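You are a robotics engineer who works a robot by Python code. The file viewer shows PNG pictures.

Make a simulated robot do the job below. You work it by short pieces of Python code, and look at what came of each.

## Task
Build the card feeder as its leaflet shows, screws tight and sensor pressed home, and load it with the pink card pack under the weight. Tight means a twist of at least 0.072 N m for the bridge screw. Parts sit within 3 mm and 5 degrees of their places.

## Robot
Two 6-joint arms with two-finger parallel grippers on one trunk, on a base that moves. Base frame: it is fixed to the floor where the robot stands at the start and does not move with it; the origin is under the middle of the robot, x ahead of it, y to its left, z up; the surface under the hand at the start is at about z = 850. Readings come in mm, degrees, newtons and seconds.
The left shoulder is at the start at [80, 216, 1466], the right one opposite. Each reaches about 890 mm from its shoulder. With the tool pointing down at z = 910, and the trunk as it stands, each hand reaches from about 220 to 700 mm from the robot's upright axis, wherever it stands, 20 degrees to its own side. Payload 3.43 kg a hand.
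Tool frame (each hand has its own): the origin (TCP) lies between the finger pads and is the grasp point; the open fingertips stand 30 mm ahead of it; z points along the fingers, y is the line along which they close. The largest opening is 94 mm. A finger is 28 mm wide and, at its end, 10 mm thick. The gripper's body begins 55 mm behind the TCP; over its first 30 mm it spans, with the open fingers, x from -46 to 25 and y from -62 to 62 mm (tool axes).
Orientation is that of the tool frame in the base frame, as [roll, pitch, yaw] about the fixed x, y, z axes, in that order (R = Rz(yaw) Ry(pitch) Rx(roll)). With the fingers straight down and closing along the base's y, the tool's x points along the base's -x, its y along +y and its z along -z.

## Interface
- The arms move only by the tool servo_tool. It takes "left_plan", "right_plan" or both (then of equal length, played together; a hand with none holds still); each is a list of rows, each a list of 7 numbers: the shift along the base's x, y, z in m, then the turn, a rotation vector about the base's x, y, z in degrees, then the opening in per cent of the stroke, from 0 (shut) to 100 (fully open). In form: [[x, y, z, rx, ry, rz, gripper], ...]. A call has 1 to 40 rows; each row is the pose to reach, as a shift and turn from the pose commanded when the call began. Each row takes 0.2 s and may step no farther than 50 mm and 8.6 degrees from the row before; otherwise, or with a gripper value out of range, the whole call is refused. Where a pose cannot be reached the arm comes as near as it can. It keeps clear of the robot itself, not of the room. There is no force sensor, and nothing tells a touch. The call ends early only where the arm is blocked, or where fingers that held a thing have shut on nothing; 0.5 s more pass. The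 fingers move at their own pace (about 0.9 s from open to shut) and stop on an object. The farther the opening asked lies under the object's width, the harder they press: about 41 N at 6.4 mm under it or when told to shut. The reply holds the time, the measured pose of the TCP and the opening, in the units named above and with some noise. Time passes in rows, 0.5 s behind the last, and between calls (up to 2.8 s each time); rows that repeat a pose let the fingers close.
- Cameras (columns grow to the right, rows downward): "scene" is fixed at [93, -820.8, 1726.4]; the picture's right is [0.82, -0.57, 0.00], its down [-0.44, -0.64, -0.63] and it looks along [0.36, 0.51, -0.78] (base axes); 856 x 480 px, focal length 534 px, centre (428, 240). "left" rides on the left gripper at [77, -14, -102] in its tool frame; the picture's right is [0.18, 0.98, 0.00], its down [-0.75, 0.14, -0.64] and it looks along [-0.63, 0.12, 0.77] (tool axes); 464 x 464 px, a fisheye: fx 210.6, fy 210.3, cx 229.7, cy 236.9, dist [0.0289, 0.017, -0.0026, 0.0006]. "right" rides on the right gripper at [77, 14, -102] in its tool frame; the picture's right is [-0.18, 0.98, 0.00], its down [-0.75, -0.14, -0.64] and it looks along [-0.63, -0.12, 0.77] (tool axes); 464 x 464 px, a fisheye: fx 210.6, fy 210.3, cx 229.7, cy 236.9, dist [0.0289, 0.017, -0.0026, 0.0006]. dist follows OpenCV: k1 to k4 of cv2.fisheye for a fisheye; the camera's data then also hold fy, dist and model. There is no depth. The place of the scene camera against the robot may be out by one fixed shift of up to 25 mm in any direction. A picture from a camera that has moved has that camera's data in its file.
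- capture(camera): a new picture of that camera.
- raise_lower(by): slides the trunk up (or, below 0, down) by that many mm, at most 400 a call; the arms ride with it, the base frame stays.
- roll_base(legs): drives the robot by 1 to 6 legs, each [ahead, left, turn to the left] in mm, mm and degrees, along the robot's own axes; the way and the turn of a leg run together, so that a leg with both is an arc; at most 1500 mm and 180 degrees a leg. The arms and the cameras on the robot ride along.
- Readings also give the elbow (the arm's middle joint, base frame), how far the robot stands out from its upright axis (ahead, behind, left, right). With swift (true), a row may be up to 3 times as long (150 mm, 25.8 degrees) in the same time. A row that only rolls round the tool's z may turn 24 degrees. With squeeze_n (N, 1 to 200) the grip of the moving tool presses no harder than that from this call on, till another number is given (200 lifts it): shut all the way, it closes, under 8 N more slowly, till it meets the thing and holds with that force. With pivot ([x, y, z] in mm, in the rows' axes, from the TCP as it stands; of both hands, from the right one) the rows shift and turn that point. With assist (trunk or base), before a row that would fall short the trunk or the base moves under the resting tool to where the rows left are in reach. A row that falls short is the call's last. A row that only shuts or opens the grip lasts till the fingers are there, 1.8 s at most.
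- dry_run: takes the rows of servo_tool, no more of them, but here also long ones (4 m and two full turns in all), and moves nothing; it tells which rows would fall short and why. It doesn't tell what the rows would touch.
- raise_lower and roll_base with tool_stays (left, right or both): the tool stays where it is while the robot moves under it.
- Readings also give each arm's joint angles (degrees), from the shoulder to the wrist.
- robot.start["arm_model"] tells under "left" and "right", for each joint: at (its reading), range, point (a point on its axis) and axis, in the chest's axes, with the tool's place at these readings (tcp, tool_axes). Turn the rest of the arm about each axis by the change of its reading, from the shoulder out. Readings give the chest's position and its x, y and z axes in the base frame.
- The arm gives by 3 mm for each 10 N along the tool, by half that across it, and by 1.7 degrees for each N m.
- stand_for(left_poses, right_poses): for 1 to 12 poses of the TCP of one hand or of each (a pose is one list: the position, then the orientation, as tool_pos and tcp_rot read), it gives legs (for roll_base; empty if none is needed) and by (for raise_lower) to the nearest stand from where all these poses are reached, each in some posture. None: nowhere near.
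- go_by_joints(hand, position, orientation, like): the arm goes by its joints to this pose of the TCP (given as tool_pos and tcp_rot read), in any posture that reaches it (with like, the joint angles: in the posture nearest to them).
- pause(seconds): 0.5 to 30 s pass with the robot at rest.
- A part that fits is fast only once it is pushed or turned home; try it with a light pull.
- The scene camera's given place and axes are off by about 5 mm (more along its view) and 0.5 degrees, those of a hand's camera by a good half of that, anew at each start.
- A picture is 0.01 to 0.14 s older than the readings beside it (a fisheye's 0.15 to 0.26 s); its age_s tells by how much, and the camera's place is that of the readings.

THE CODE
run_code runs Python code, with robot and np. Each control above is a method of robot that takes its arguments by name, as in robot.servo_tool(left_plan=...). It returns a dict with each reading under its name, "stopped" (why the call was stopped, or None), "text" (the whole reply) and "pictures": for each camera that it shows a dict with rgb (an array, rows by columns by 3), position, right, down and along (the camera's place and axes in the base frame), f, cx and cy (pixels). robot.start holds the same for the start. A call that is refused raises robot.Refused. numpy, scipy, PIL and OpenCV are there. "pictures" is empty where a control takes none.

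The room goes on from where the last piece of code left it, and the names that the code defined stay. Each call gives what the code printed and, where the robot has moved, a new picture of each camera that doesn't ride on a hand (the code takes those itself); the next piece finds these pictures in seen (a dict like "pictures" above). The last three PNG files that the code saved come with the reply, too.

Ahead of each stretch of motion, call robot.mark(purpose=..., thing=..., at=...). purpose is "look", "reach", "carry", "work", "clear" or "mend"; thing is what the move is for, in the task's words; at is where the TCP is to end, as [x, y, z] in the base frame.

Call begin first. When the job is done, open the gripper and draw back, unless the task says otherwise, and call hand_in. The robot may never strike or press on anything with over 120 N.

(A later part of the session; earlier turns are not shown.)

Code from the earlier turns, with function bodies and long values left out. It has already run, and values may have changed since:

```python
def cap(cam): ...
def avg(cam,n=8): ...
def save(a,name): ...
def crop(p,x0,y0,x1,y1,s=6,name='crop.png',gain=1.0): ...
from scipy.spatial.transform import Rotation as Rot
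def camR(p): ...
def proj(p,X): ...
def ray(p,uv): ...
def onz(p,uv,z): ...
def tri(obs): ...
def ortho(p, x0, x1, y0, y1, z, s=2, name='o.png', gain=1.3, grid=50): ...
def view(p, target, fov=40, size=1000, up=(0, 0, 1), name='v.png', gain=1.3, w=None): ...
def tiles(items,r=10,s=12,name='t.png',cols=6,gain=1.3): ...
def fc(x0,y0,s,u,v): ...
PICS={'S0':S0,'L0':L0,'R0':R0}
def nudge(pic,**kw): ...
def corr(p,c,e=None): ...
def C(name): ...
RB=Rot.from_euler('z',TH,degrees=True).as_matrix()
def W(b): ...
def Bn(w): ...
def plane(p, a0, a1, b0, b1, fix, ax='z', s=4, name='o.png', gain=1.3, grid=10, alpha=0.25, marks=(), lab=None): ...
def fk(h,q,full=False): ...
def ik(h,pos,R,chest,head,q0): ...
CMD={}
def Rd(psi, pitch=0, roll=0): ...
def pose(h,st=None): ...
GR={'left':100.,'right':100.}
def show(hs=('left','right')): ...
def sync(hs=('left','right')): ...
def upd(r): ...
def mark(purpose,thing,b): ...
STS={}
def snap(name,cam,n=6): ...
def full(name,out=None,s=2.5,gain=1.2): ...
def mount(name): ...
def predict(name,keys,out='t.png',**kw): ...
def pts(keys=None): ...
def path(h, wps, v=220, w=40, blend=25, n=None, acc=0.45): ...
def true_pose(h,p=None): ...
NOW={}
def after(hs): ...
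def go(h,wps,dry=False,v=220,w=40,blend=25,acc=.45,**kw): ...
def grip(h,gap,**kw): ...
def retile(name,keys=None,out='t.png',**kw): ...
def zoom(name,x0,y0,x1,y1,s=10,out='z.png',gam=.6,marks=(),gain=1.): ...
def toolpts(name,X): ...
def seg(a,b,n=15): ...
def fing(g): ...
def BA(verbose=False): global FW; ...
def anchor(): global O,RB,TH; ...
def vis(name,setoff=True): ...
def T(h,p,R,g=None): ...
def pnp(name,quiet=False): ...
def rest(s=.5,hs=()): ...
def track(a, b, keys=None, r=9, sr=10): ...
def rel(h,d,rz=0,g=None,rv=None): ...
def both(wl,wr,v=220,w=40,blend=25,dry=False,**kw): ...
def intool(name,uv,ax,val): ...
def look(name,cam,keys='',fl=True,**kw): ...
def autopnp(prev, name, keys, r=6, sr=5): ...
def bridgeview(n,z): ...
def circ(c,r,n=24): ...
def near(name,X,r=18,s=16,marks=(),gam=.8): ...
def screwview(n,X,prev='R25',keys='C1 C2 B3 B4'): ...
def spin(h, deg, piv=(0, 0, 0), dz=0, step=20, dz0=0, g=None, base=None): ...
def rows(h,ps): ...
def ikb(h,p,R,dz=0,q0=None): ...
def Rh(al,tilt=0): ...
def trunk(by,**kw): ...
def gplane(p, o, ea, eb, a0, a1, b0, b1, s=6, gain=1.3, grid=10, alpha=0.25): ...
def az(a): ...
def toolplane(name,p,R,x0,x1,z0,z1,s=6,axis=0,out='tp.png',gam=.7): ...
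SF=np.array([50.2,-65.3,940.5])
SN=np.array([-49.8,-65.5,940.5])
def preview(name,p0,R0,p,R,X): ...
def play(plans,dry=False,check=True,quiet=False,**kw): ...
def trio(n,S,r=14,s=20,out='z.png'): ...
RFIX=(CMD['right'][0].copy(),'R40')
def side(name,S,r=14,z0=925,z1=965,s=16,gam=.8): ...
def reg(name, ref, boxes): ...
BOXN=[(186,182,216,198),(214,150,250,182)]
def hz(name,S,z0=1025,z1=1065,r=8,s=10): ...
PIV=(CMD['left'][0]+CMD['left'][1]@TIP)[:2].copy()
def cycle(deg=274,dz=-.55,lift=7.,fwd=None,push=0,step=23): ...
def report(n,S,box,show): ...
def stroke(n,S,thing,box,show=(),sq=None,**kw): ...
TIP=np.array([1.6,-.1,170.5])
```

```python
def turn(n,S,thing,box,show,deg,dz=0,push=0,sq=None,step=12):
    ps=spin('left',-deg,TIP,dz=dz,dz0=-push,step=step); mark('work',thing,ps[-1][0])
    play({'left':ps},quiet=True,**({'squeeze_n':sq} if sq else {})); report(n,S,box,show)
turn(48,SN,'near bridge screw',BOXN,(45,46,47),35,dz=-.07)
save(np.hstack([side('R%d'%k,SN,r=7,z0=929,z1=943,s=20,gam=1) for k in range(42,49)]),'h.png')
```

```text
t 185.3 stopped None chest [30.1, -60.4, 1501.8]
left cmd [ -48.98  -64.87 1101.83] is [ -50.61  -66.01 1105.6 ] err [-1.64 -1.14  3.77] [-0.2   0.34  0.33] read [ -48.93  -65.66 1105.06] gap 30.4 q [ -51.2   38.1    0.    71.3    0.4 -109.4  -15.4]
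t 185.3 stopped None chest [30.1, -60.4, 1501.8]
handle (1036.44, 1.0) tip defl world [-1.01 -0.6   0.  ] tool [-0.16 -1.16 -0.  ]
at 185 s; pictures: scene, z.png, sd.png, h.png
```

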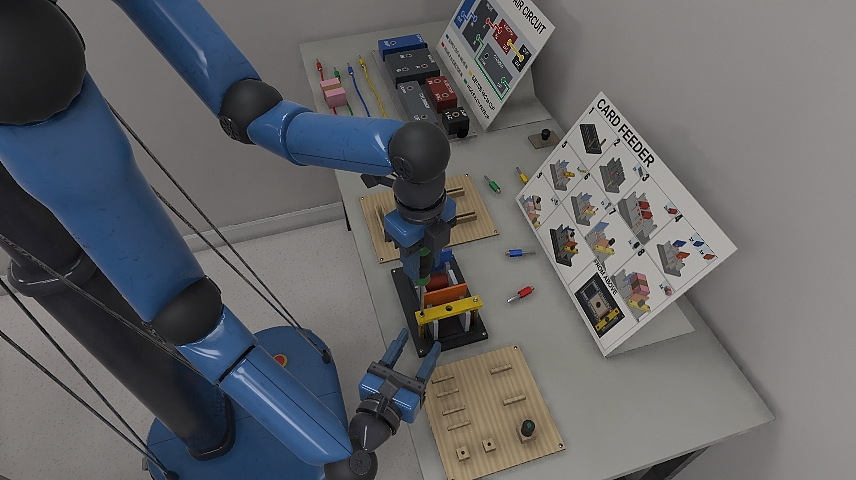

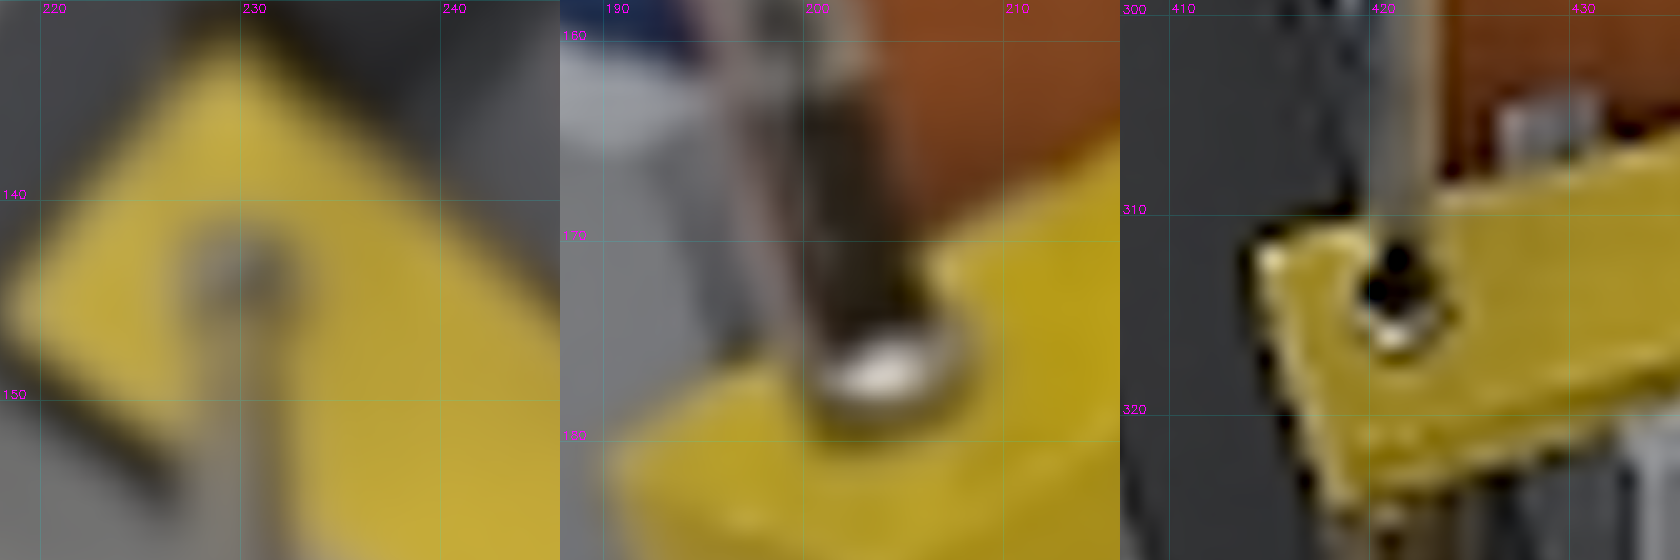

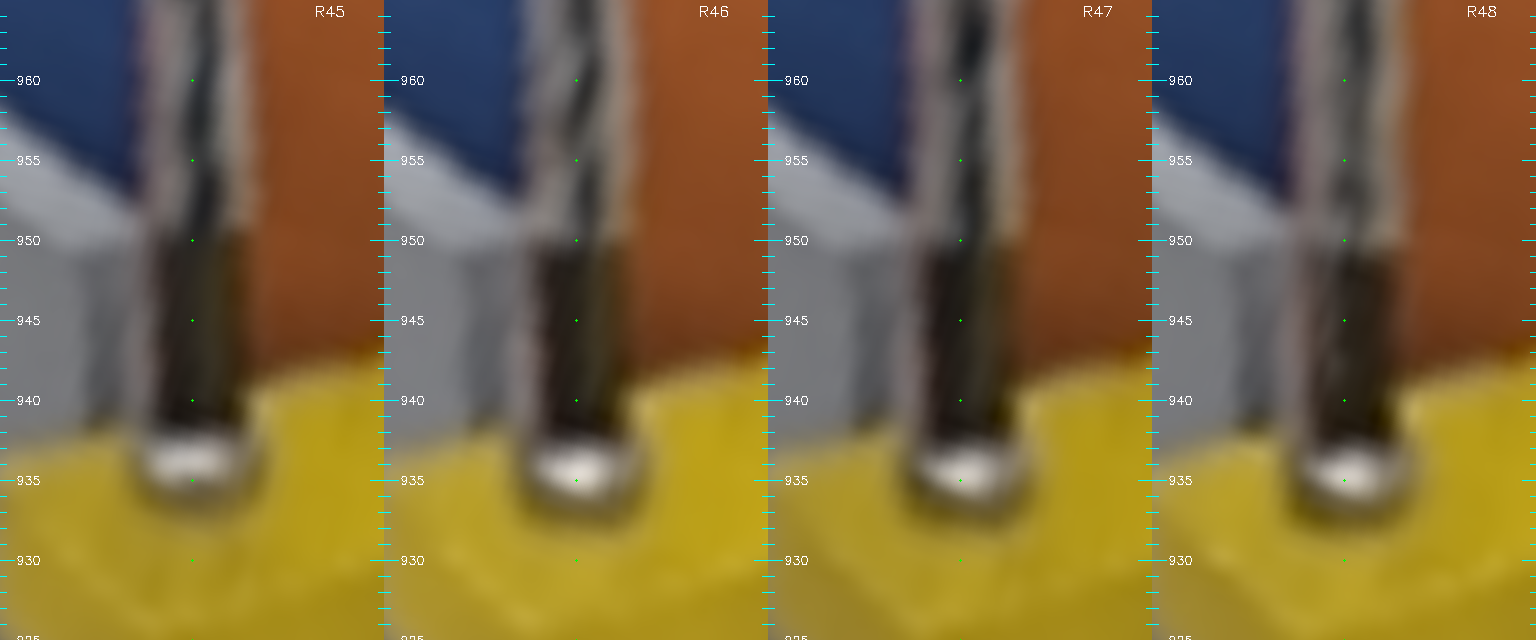

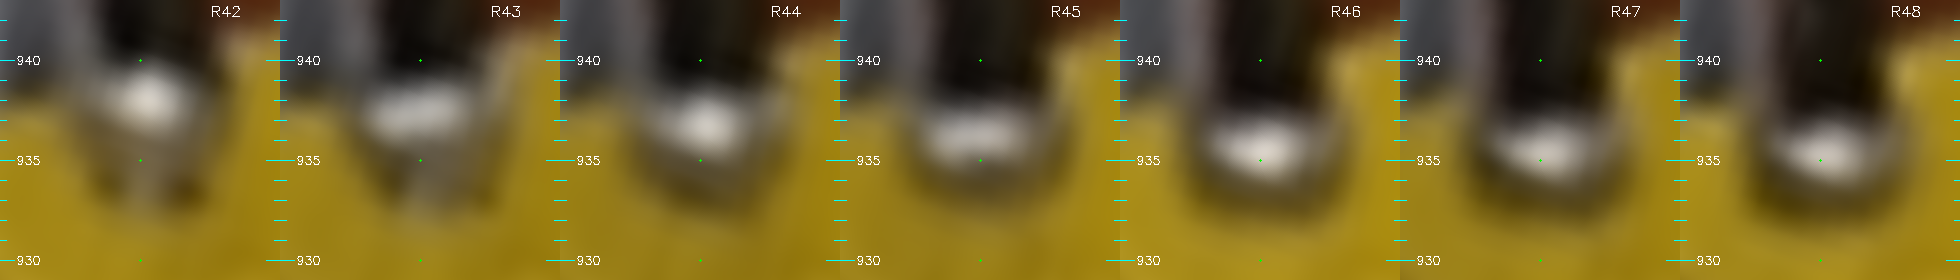

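```python
p0,R0=CMD['left']; ps=[(p0+[0,0,-2],R0,0),(p0+[0,0,-4],R0,0)]; ps+=spin('left',-60,TIP,step=12,base=ps[-1][:2])
mark('work','near bridge screw',ps[-1][0])
play({'left':ps},squeeze_n=200); rest(.5); report(49,SN,BOXN,(46,47,48))
save(np.hstack([side('R%d'%k,SN,r=7,z0=929,z1=943,s=20,gam=1) for k in range(43,50)]),'h.png')
```

```text
left cmd [ -50.58  -64.77 1097.83] is [ -50.47  -66.57 1105.38] err [ 0.11 -1.8   7.55] [-0.25  0.23  0.37] read [ -51.11  -65.4  1105.36] gap 30.1 q [ -51.3   37.9    0.    71.5    0.3 -109.5  -75.4]
t 187.3 stopped None chest [28.2, -59.3, 1500.8]
t 187.8 stopped None chest [28.2, -59.3, 1500.8]
left cmd [ -50.58  -64.77 1097.83] is [ -50.53  -66.59 1105.36] err [ 0.05 -1.81  7.53] [-0.24  0.21  0.28] read [ -51.2   -65.43 1105.36] gap 30.1 q [ -51.3   37.9    0.    71.5    0.3 -109.5  -75.5]
t 187.8 stopped None chest [28.2, -59.3, 1500.8]
handle (1036.39, 1.25) tip defl world [-0.63 -0.71 -0.01] tool [-0.95 -0.08  0.01]
at 188 s; pictures: scene, z.png, sd.png, h.png
```

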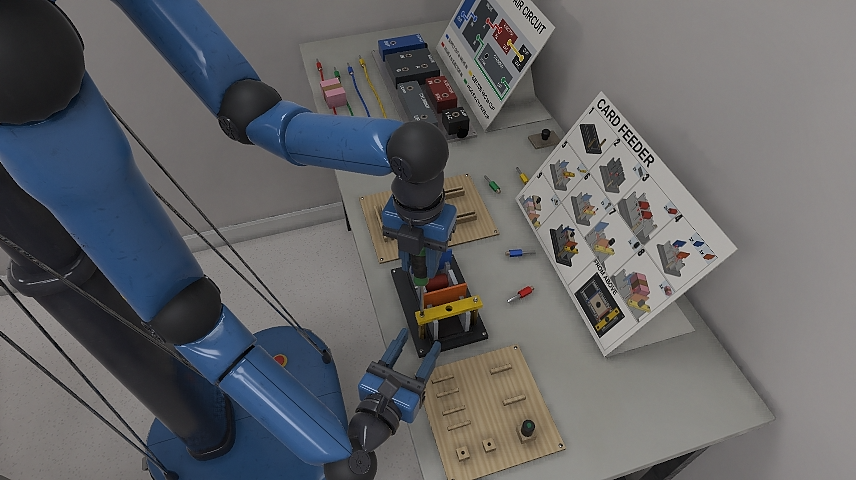

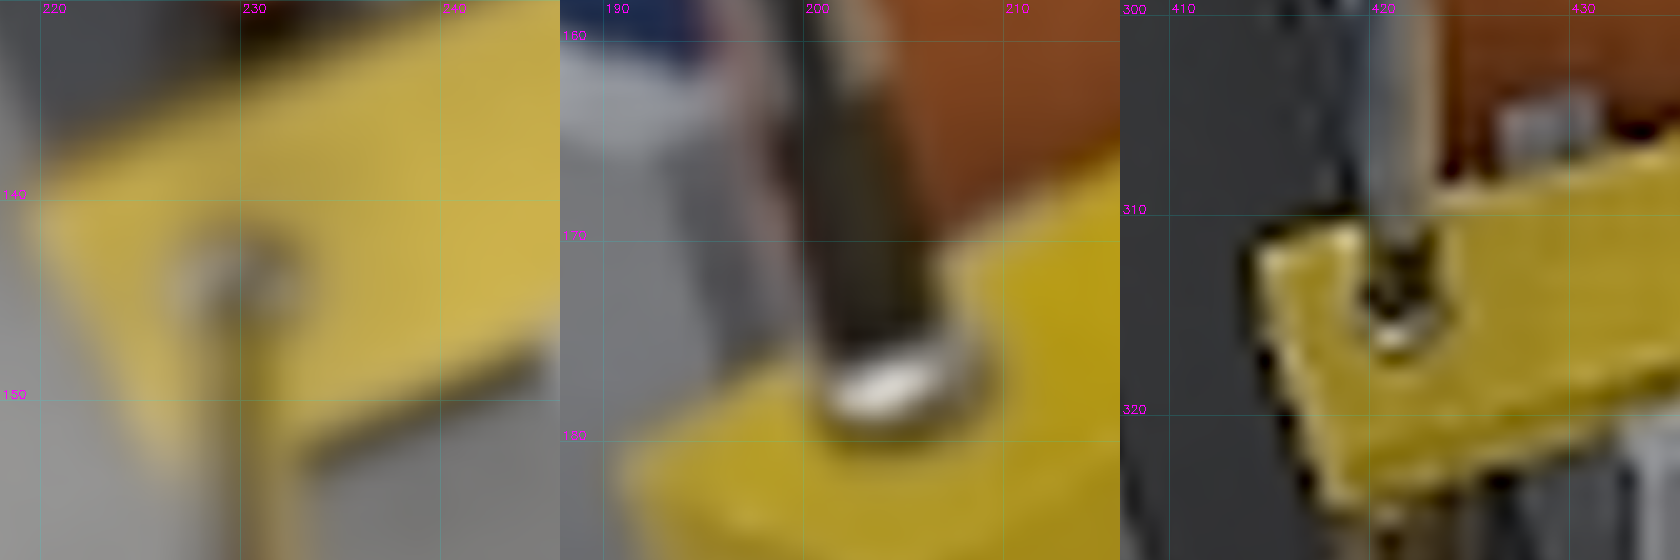

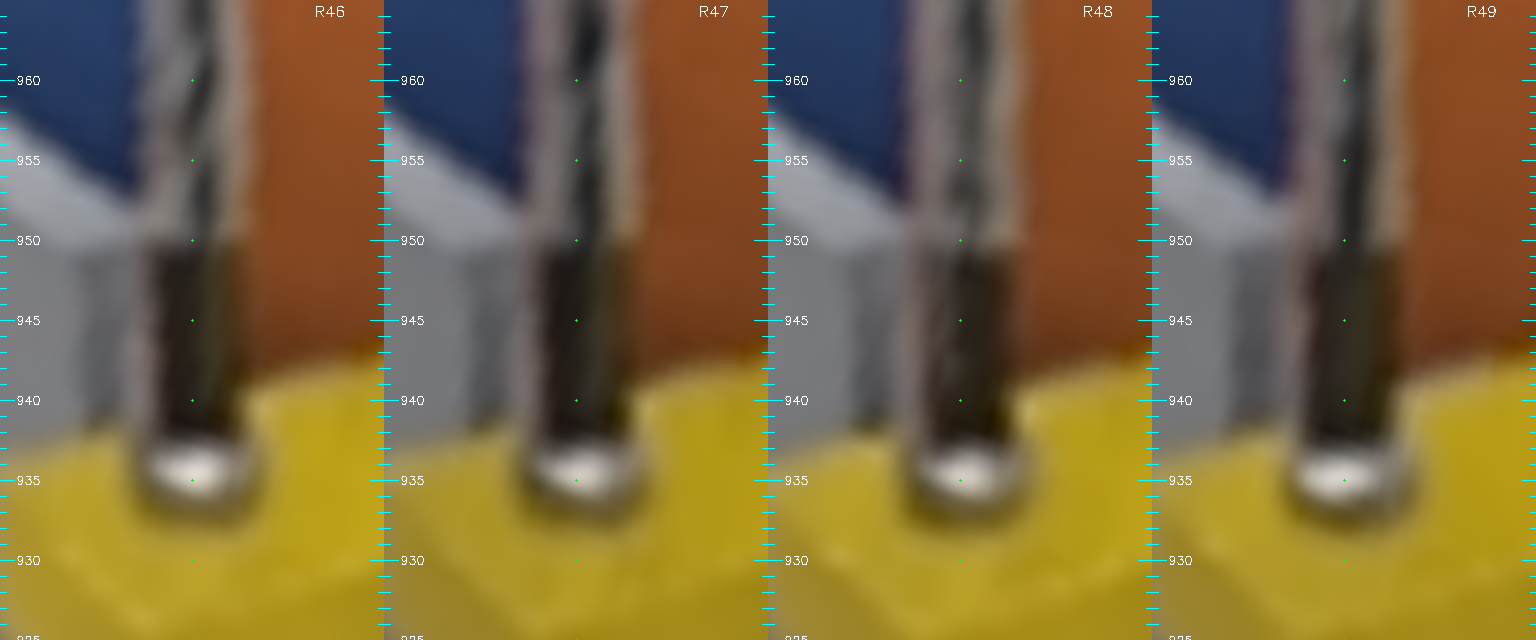

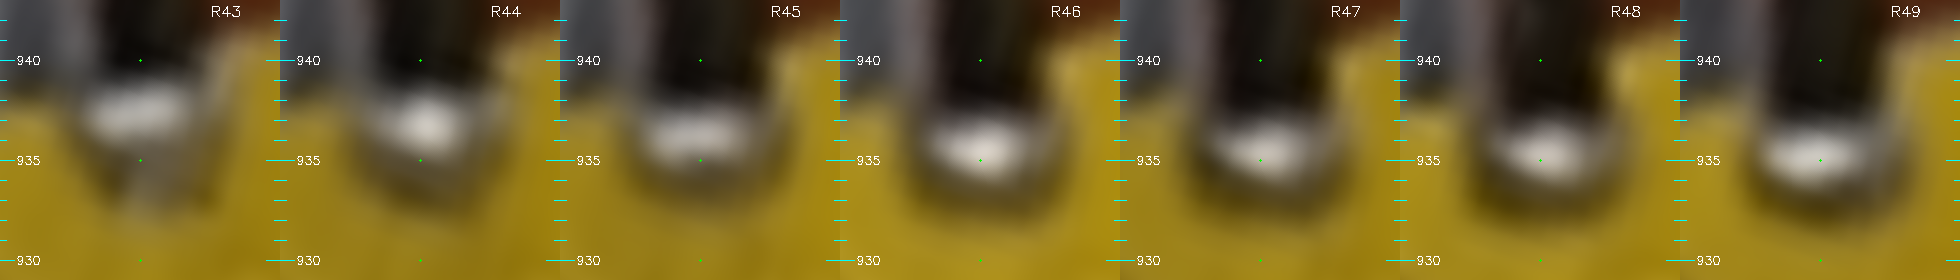

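```python
ps=spin('left',-45,TIP,step=12); mark('work','near bridge screw',ps[-1][0])
play({'left':ps}); rest(.5); report(50,SN,BOXN,(47,48,49))
save(np.hstack([side('R%d'%k,SN,r=7,z0=929,z1=943,s=20,gam=1) for k in range(44,51)]),'h.png')
```

```text
left cmd [ -51.27  -63.76 1097.83] is [ -51.61  -64.94 1105.3 ] err [-0.34 -1.18  7.47] [-0.33 -0.05  0.91] read [ -51.8   -65.2  1104.16] gap 30.1 q [ -51.3   37.5    0.    72.2    0.2 -109.6 -119.8]
t 189.1 stopped None chest [28.3, -59.4, 1500.8]
t 189.6 stopped None chest [28.2, -59.4, 1500.8]
left cmd [ -51.27  -63.76 1097.83] is [ -53.08  -64.8  1104.15] err [-1.81 -1.05  6.32] [-0.22  0.02  0.72] read [ -51.58  -65.24 1104.16] gap 30.1 q [ -51.3   37.6    0.    72.1    0.3 -109.6 -120.1]
t 189.6 stopped None chest [28.2, -59.4, 1500.8]
handle (1036.54, 0.55) tip defl world [-0.07 -0.63 -0.  ] tool [-0.16  0.61  0.  ]
at 190 s; pictures: scene, z.png, sd.png, h.png
```

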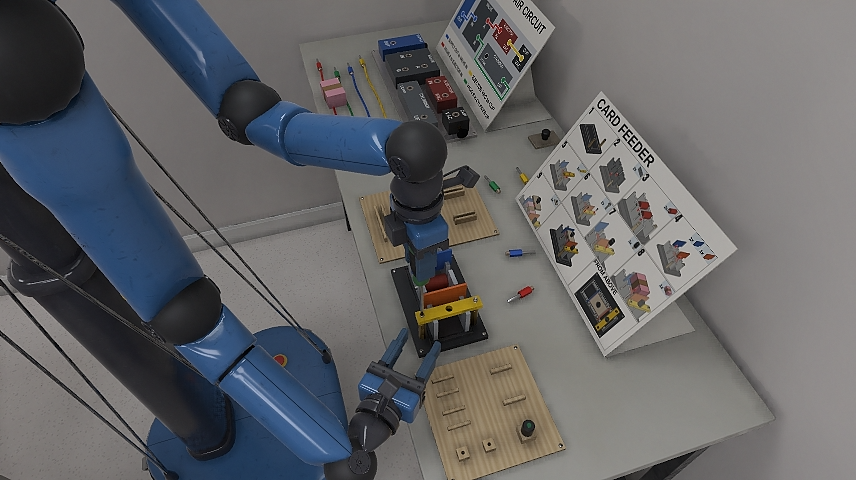

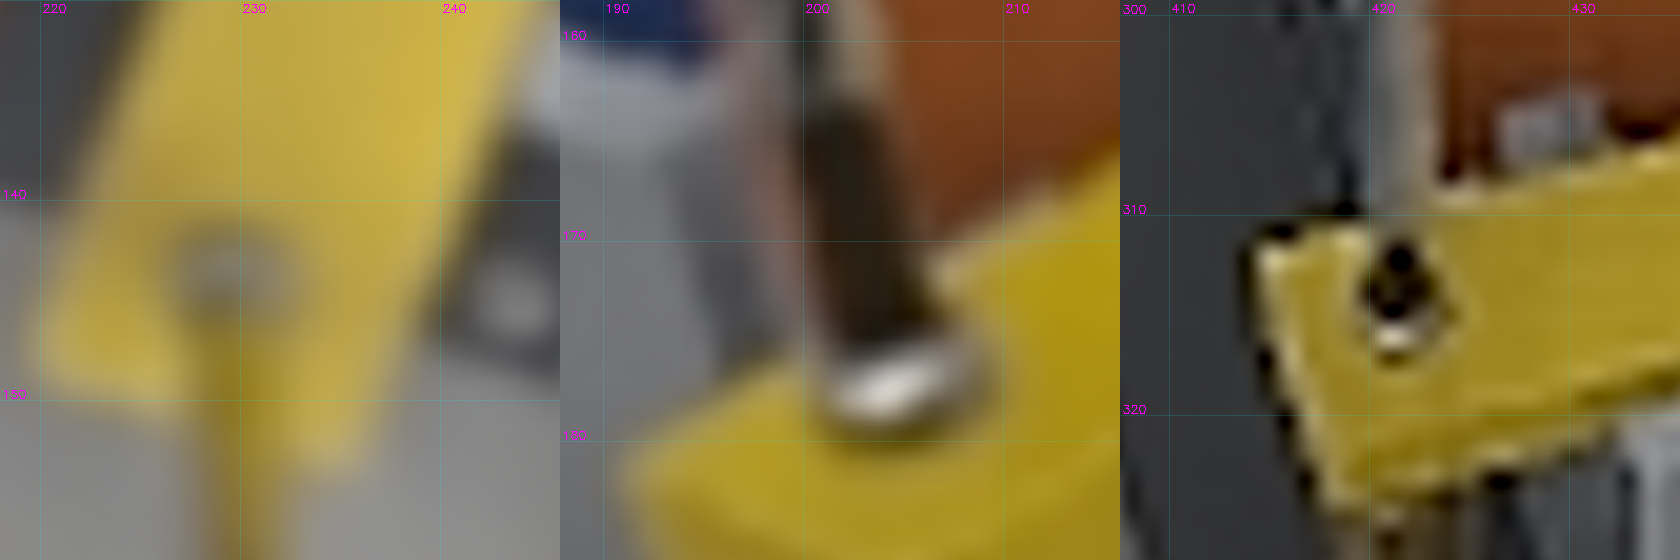

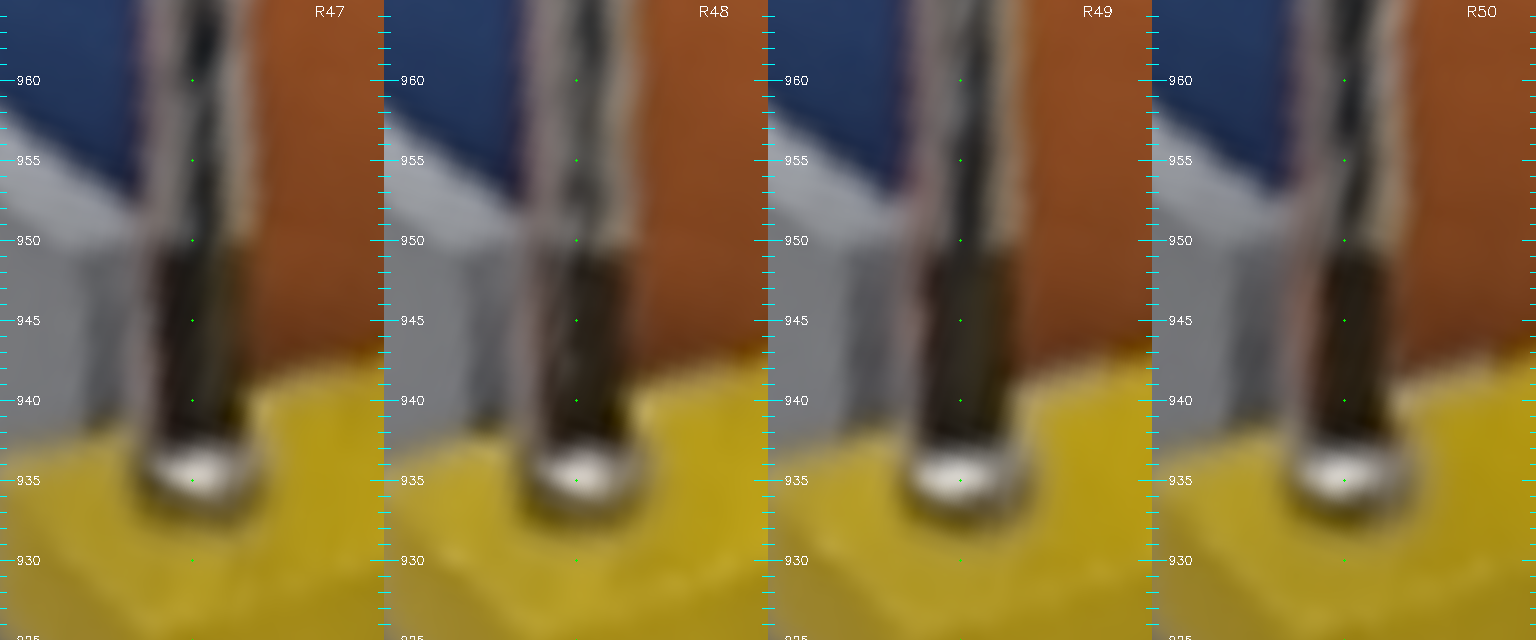

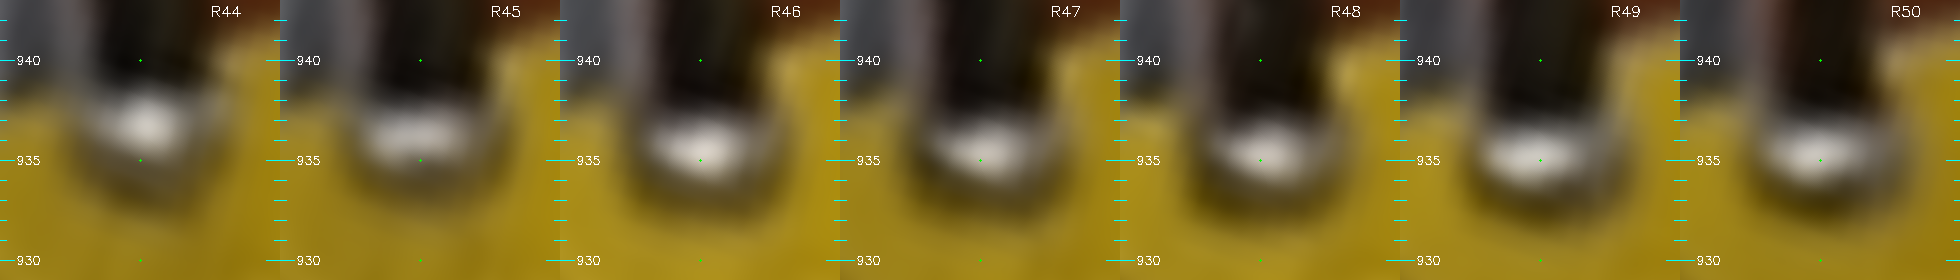

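```python
TIP=np.array([1.6,-.3,170.5]); PIVN=PIV.copy(); PIV=np.array([50.,-63.7])
p0,R0=CMD['left']; up=[(p0+[0,0,8],R0,0),(p0+[0,0,17.2],R0,0)]
sp=spin('left',292,TIP,step=23,base=up[-1][:2]); D=np.r_[PIV-(sp[-1][0]+sp[-1][1]@TIP)[:2],0]
w_=np.ones(len(sp)); w_[0]=w_[-1]=.5; f_=np.cumsum(w_)/w_.sum()
ps=up+[(p+D*f,R_,g) for (p,R_,g),f in zip(sp,f_)]
mark('carry','screwdriver to the far bridge screw',ps[-1][0])
try: play({'left':ps})
except robot.Refused as e:
    print('refused',e)
    tr=[(up[-1][0]+D*f,Rot.from_euler('z',8*(i+1),degrees=True).as_matrix()@R0,0) for i,f in enumerate((.17,.5,.83,1))]
    sp=spin('left',260,TIP,step=23,base=tr[-1][:2]); E=ps[-1][0]-sp[-1][0]
    play({'left':up+[(p+E,R_,g) for p,R_,g in tr+sp]})
rest(.5,['left'])
BOXF=[(232,146,262,170),(266,150,310,172)]
trio(51,SF); print(reg('R51','R40',BOXF))
save(np.hstack([side('R40',SF),side('R51',SF),side('R51',SN)]),'sd.png')
```

```text
refused row 3 steps farther than a row can; nothing moved
left cmd [  48.94  -62.46 1115.03] is [  47.64  -62.33 1116.98] err [-1.3   0.14  1.95] [-0.1  -0.16 -0.14] read [  49.83  -60.65 1117.06] gap 30.1 q [-44.2  51.7   0.   47.7   0.  -99.1 163.9]
t 194.0 stopped None chest [29.5, -60.3, 1501.8]
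left cmd [  48.94  -62.46 1115.03] is [  47.98  -62.65 1117.2 ] err [-0.96 -0.19  2.17] [-0.09 -0.15 -0.07] read [  50.11  -60.87 1117.36] gap 30.1 q [-44.2  51.8   0.   47.5  -0.1 -99.1 164. ]
t 194.5 stopped None chest [29.5, -60.4, 1501.8]
[[0.12 0.  ]
 [0.   0.  ]]
at 194 s; pictures: scene, z.png, sd.png
```

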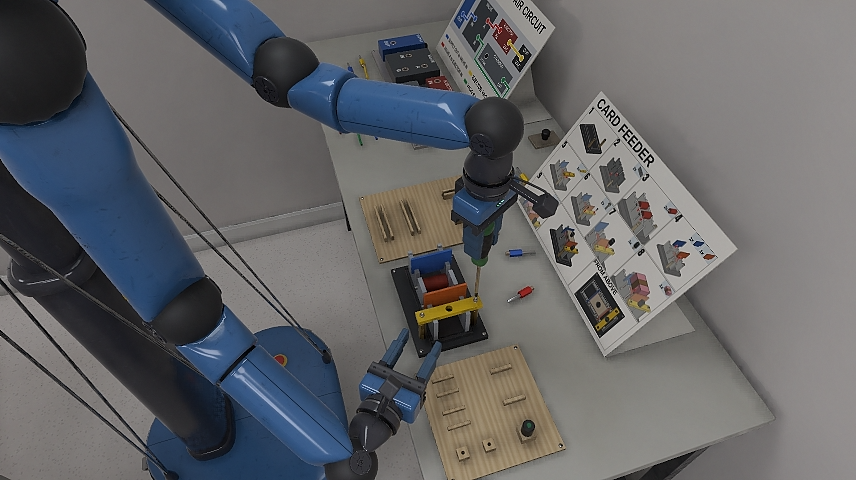

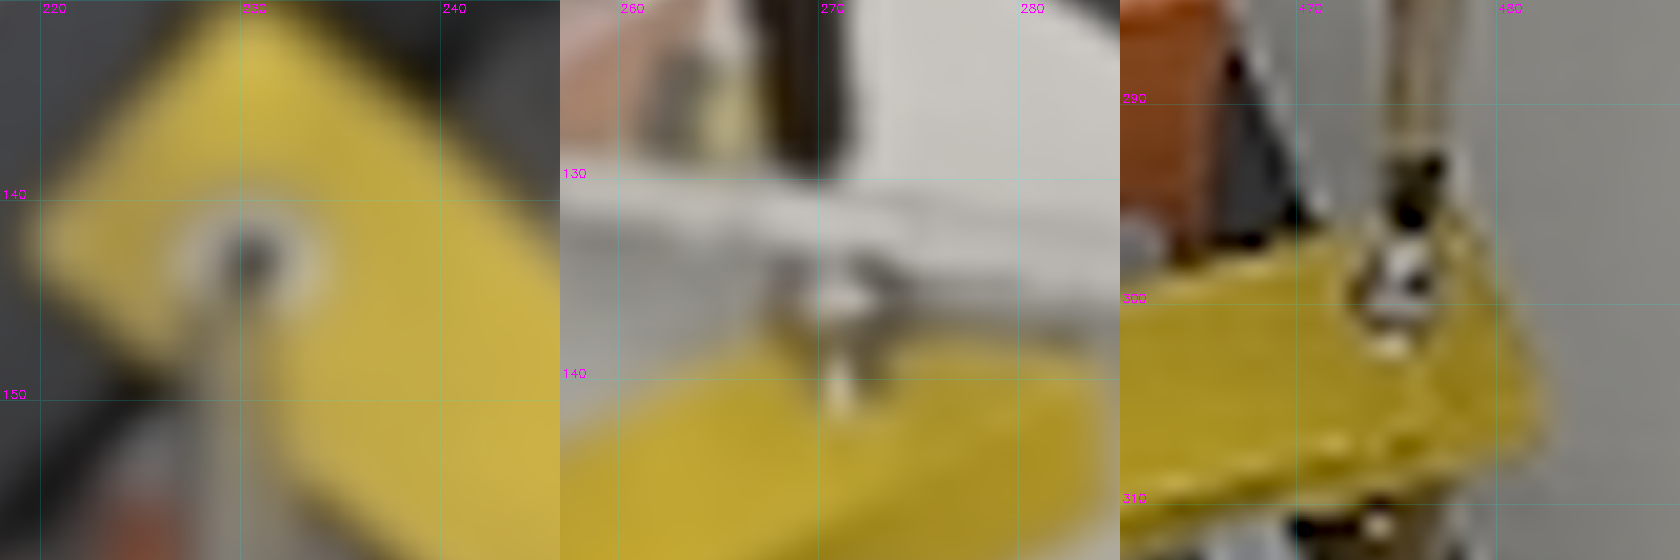

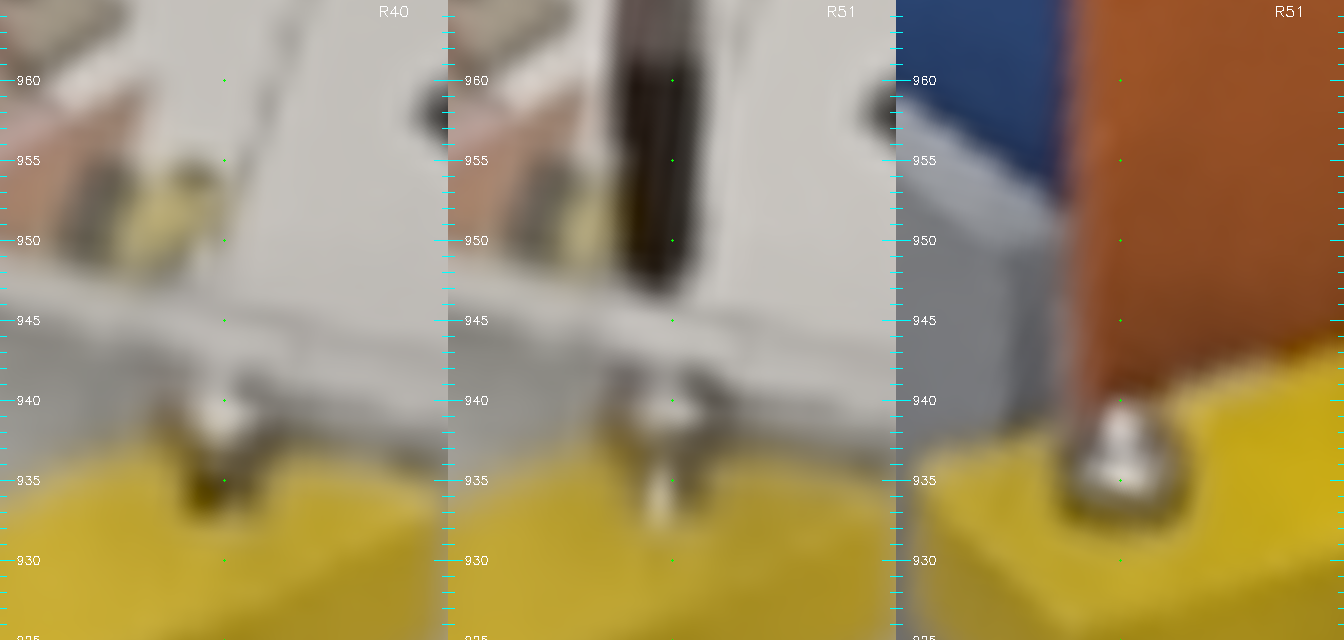

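```python
PIV=PIV+[.15,-.8]
p0,R0=CMD['left']; q=p0+[.15,-.8,0]
ps=[(q+[0,0,z],R0,0) for z in (-2.5,-6.5,-10)]; ps+=spin('left',-327,TIP,dz=-.6,dz0=-1.,step=23,base=ps[-1][:2])
mark('work','far bridge screw',ps[-1][0])
play({'left':ps},quiet=True); report(52,SF,BOXF,(51,))
```

```text
t 198.6 stopped None chest [29.8, -59.8, 1501.4]
left cmd [  48.59  -64.04 1103.43] is [  48.1   -65.77 1107.85] err [-0.49 -1.73  4.42] [-0.05  0.04  0.17] read [  47.44  -65.38 1107.46] gap 30.1 q [ -44.3   52.6    0.    44.3    0.   -97.  -162.6]
t 198.6 stopped None chest [29.8, -59.8, 1501.4]
handle (1039.62, 0.15) tip defl world [-0.12 -0.14 -0.  ] tool [-0.04  0.18  0.  ]
at 199 s; pictures: scene, z.png, sd.png
```

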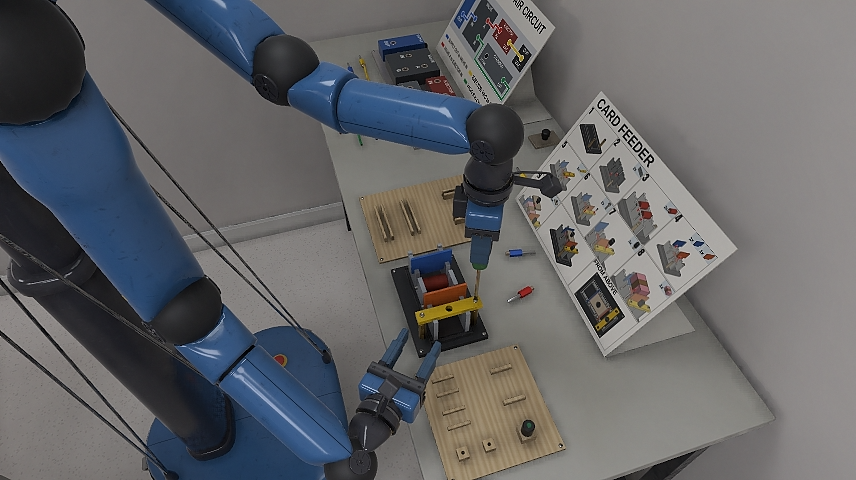

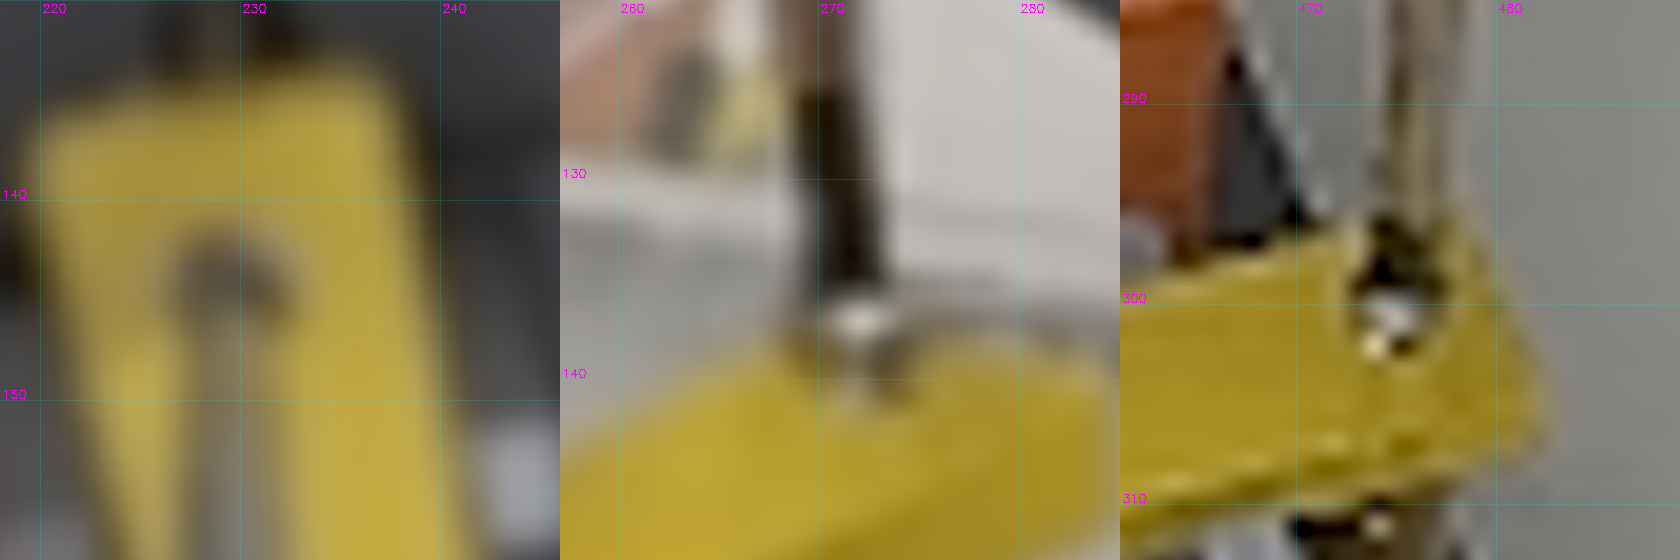

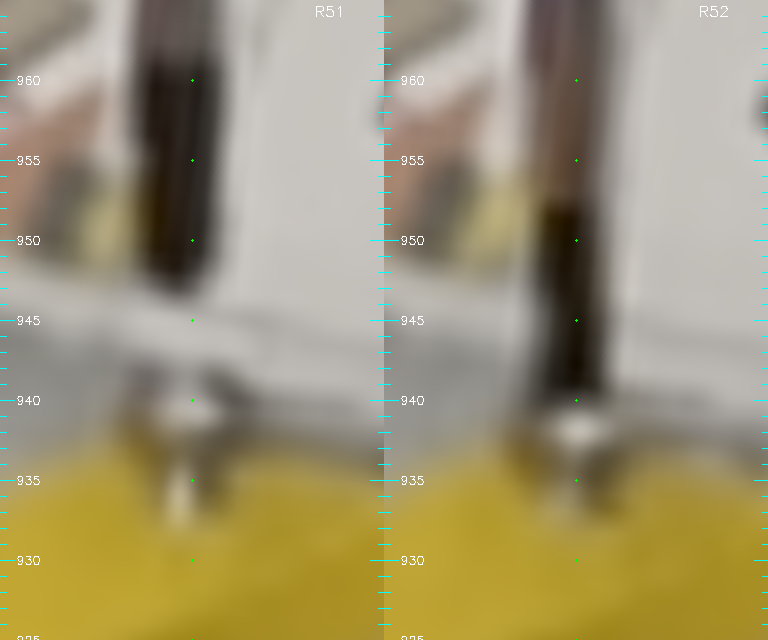

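```python
last=hz('R52',SF)[0]
for n in (53,54,55):
    stroke(n,SF,'far bridge screw',BOXF,range(52,n)); z=hz('R%d'%n,SF)[0]
    if not .2<last-z<1.: print('unexpected',last-z); break
    last=z
```

```text
t 205.0 stopped None chest [29.8, -59.8, 1501.3]
left cmd [  48.59  -64.04 1102.88] is [  48.41  -64.97 1106.06] err [-0.18 -0.93  3.18] [-0.05 -0.11  0.29] read [  47.19  -65.25 1106.96] gap 30.1 q [ -44.3   52.4    0.    44.6    0.   -97.  -162.5]
t 205.0 stopped None chest [29.8, -59.8, 1501.3]
handle (1039.28, -0.25) tip defl world [ 0.33 -0.15  0.  ] tool [ 0.36 -0.01 -0.  ]
t 211.3 stopped None chest [29.9, -60.1, 1501.3]
left cmd [  48.59  -64.04 1102.33] is [  47.29  -64.85 1106.39] err [-1.3  -0.81  4.06] [-0.17  0.1   0.1 ] read [  49.59  -63.87 1105.86] gap 30.0 q [ -44.2   52.3    0.    44.7    0.2  -96.9 -162.8]
t 211.3 stopped None chest [29.9, -60.1, 1501.3]
handle (1038.75, -0.1) tip defl world [-0.3  -0.49 -0.  ] tool [-0.05  0.57  0.  ]
t 217.7 stopped None chest [29.9, -60.0, 1501.4]
left cmd [  48.59  -64.04 1101.78] is [  48.08  -64.95 1106.92] err [-0.5  -0.91  5.14] [-0.34  0.11  0.22] read [  49.34  -65.1  1105.86] gap 30.0 q [ -44.2   52.3    0.    44.7    0.3  -96.8 -162.6]
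t 217.7 stopped None chest [29.9, -60.0, 1501.4]
handle (1038.17, -0.05) tip defl world [-0.31 -1.    0.  ] tool [ 0.18  1.04 -0.  ]
at 218 s; pictures: scene, z.png, sd.png
```

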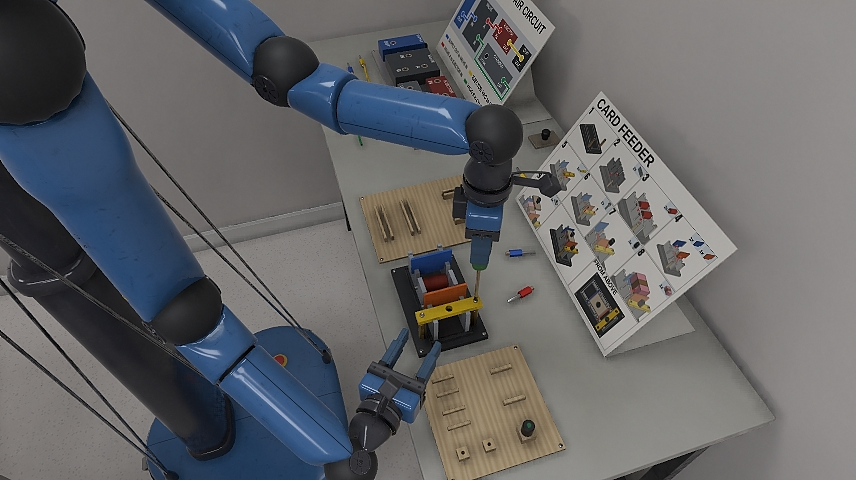

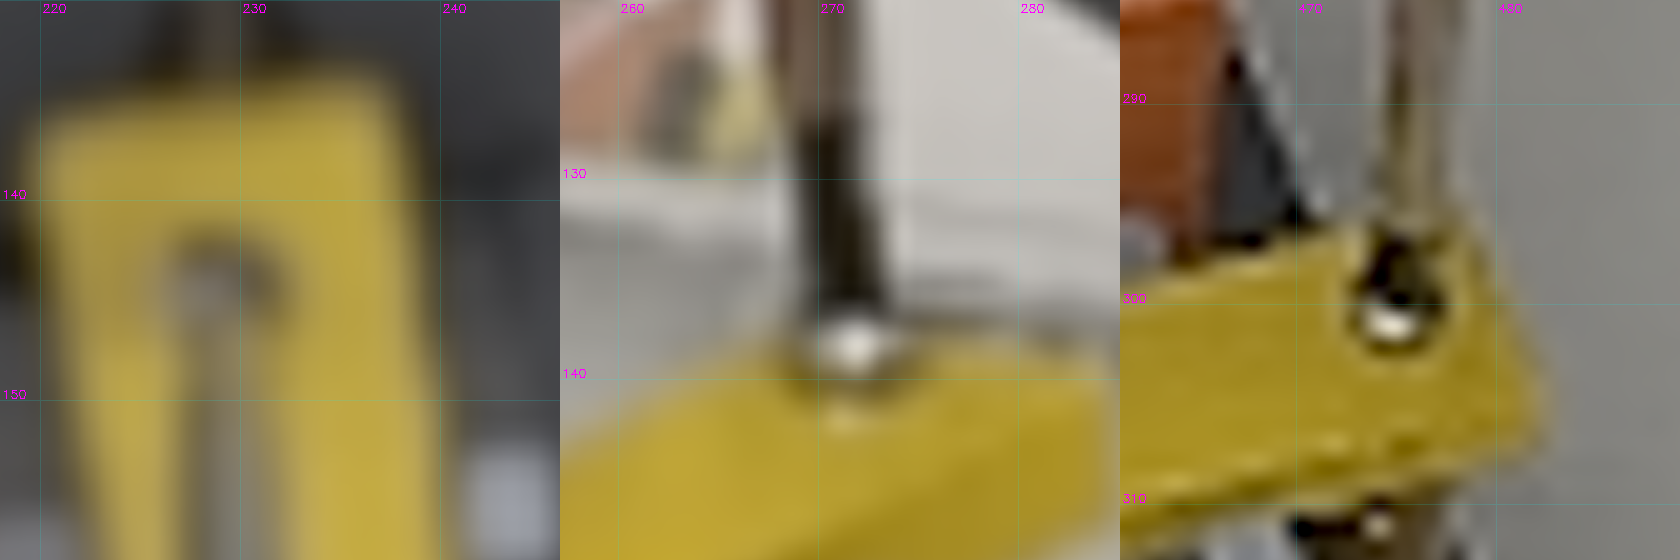

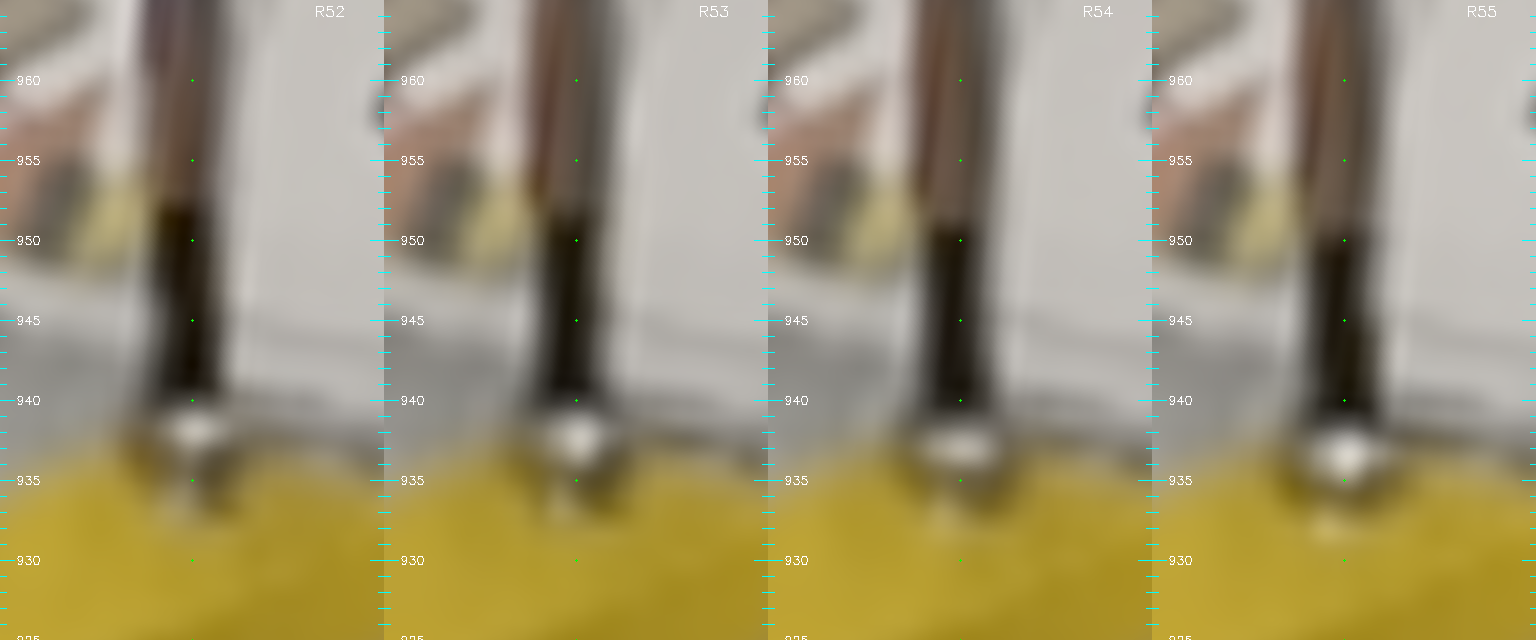

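```python
TIP=np.array([1.5,-1.,170.5])
stroke(56,SF,'far bridge screw',BOXF,(53,54,55))
```

```text
t 224.0 stopped None chest [29.9, -59.8, 1501.4]
left cmd [  48.36  -64.71 1101.23] is [  47.84  -65.51 1105.63] err [-0.52 -0.8   4.4 ] [ 0.13 -0.08  0.17] read [  47.9   -66.18 1104.36] gap 30.0 q [ -44.4   52.6    0.    43.9   -0.1  -96.5 -162.4]
t 224.0 stopped None chest [29.9, -59.8, 1501.4]
handle (1037.65, 0.15) tip defl world [0.24 0.39 0.  ] tool [ 0.03 -0.46 -0.  ]
at 224 s; pictures: scene, z.png, sd.png
```

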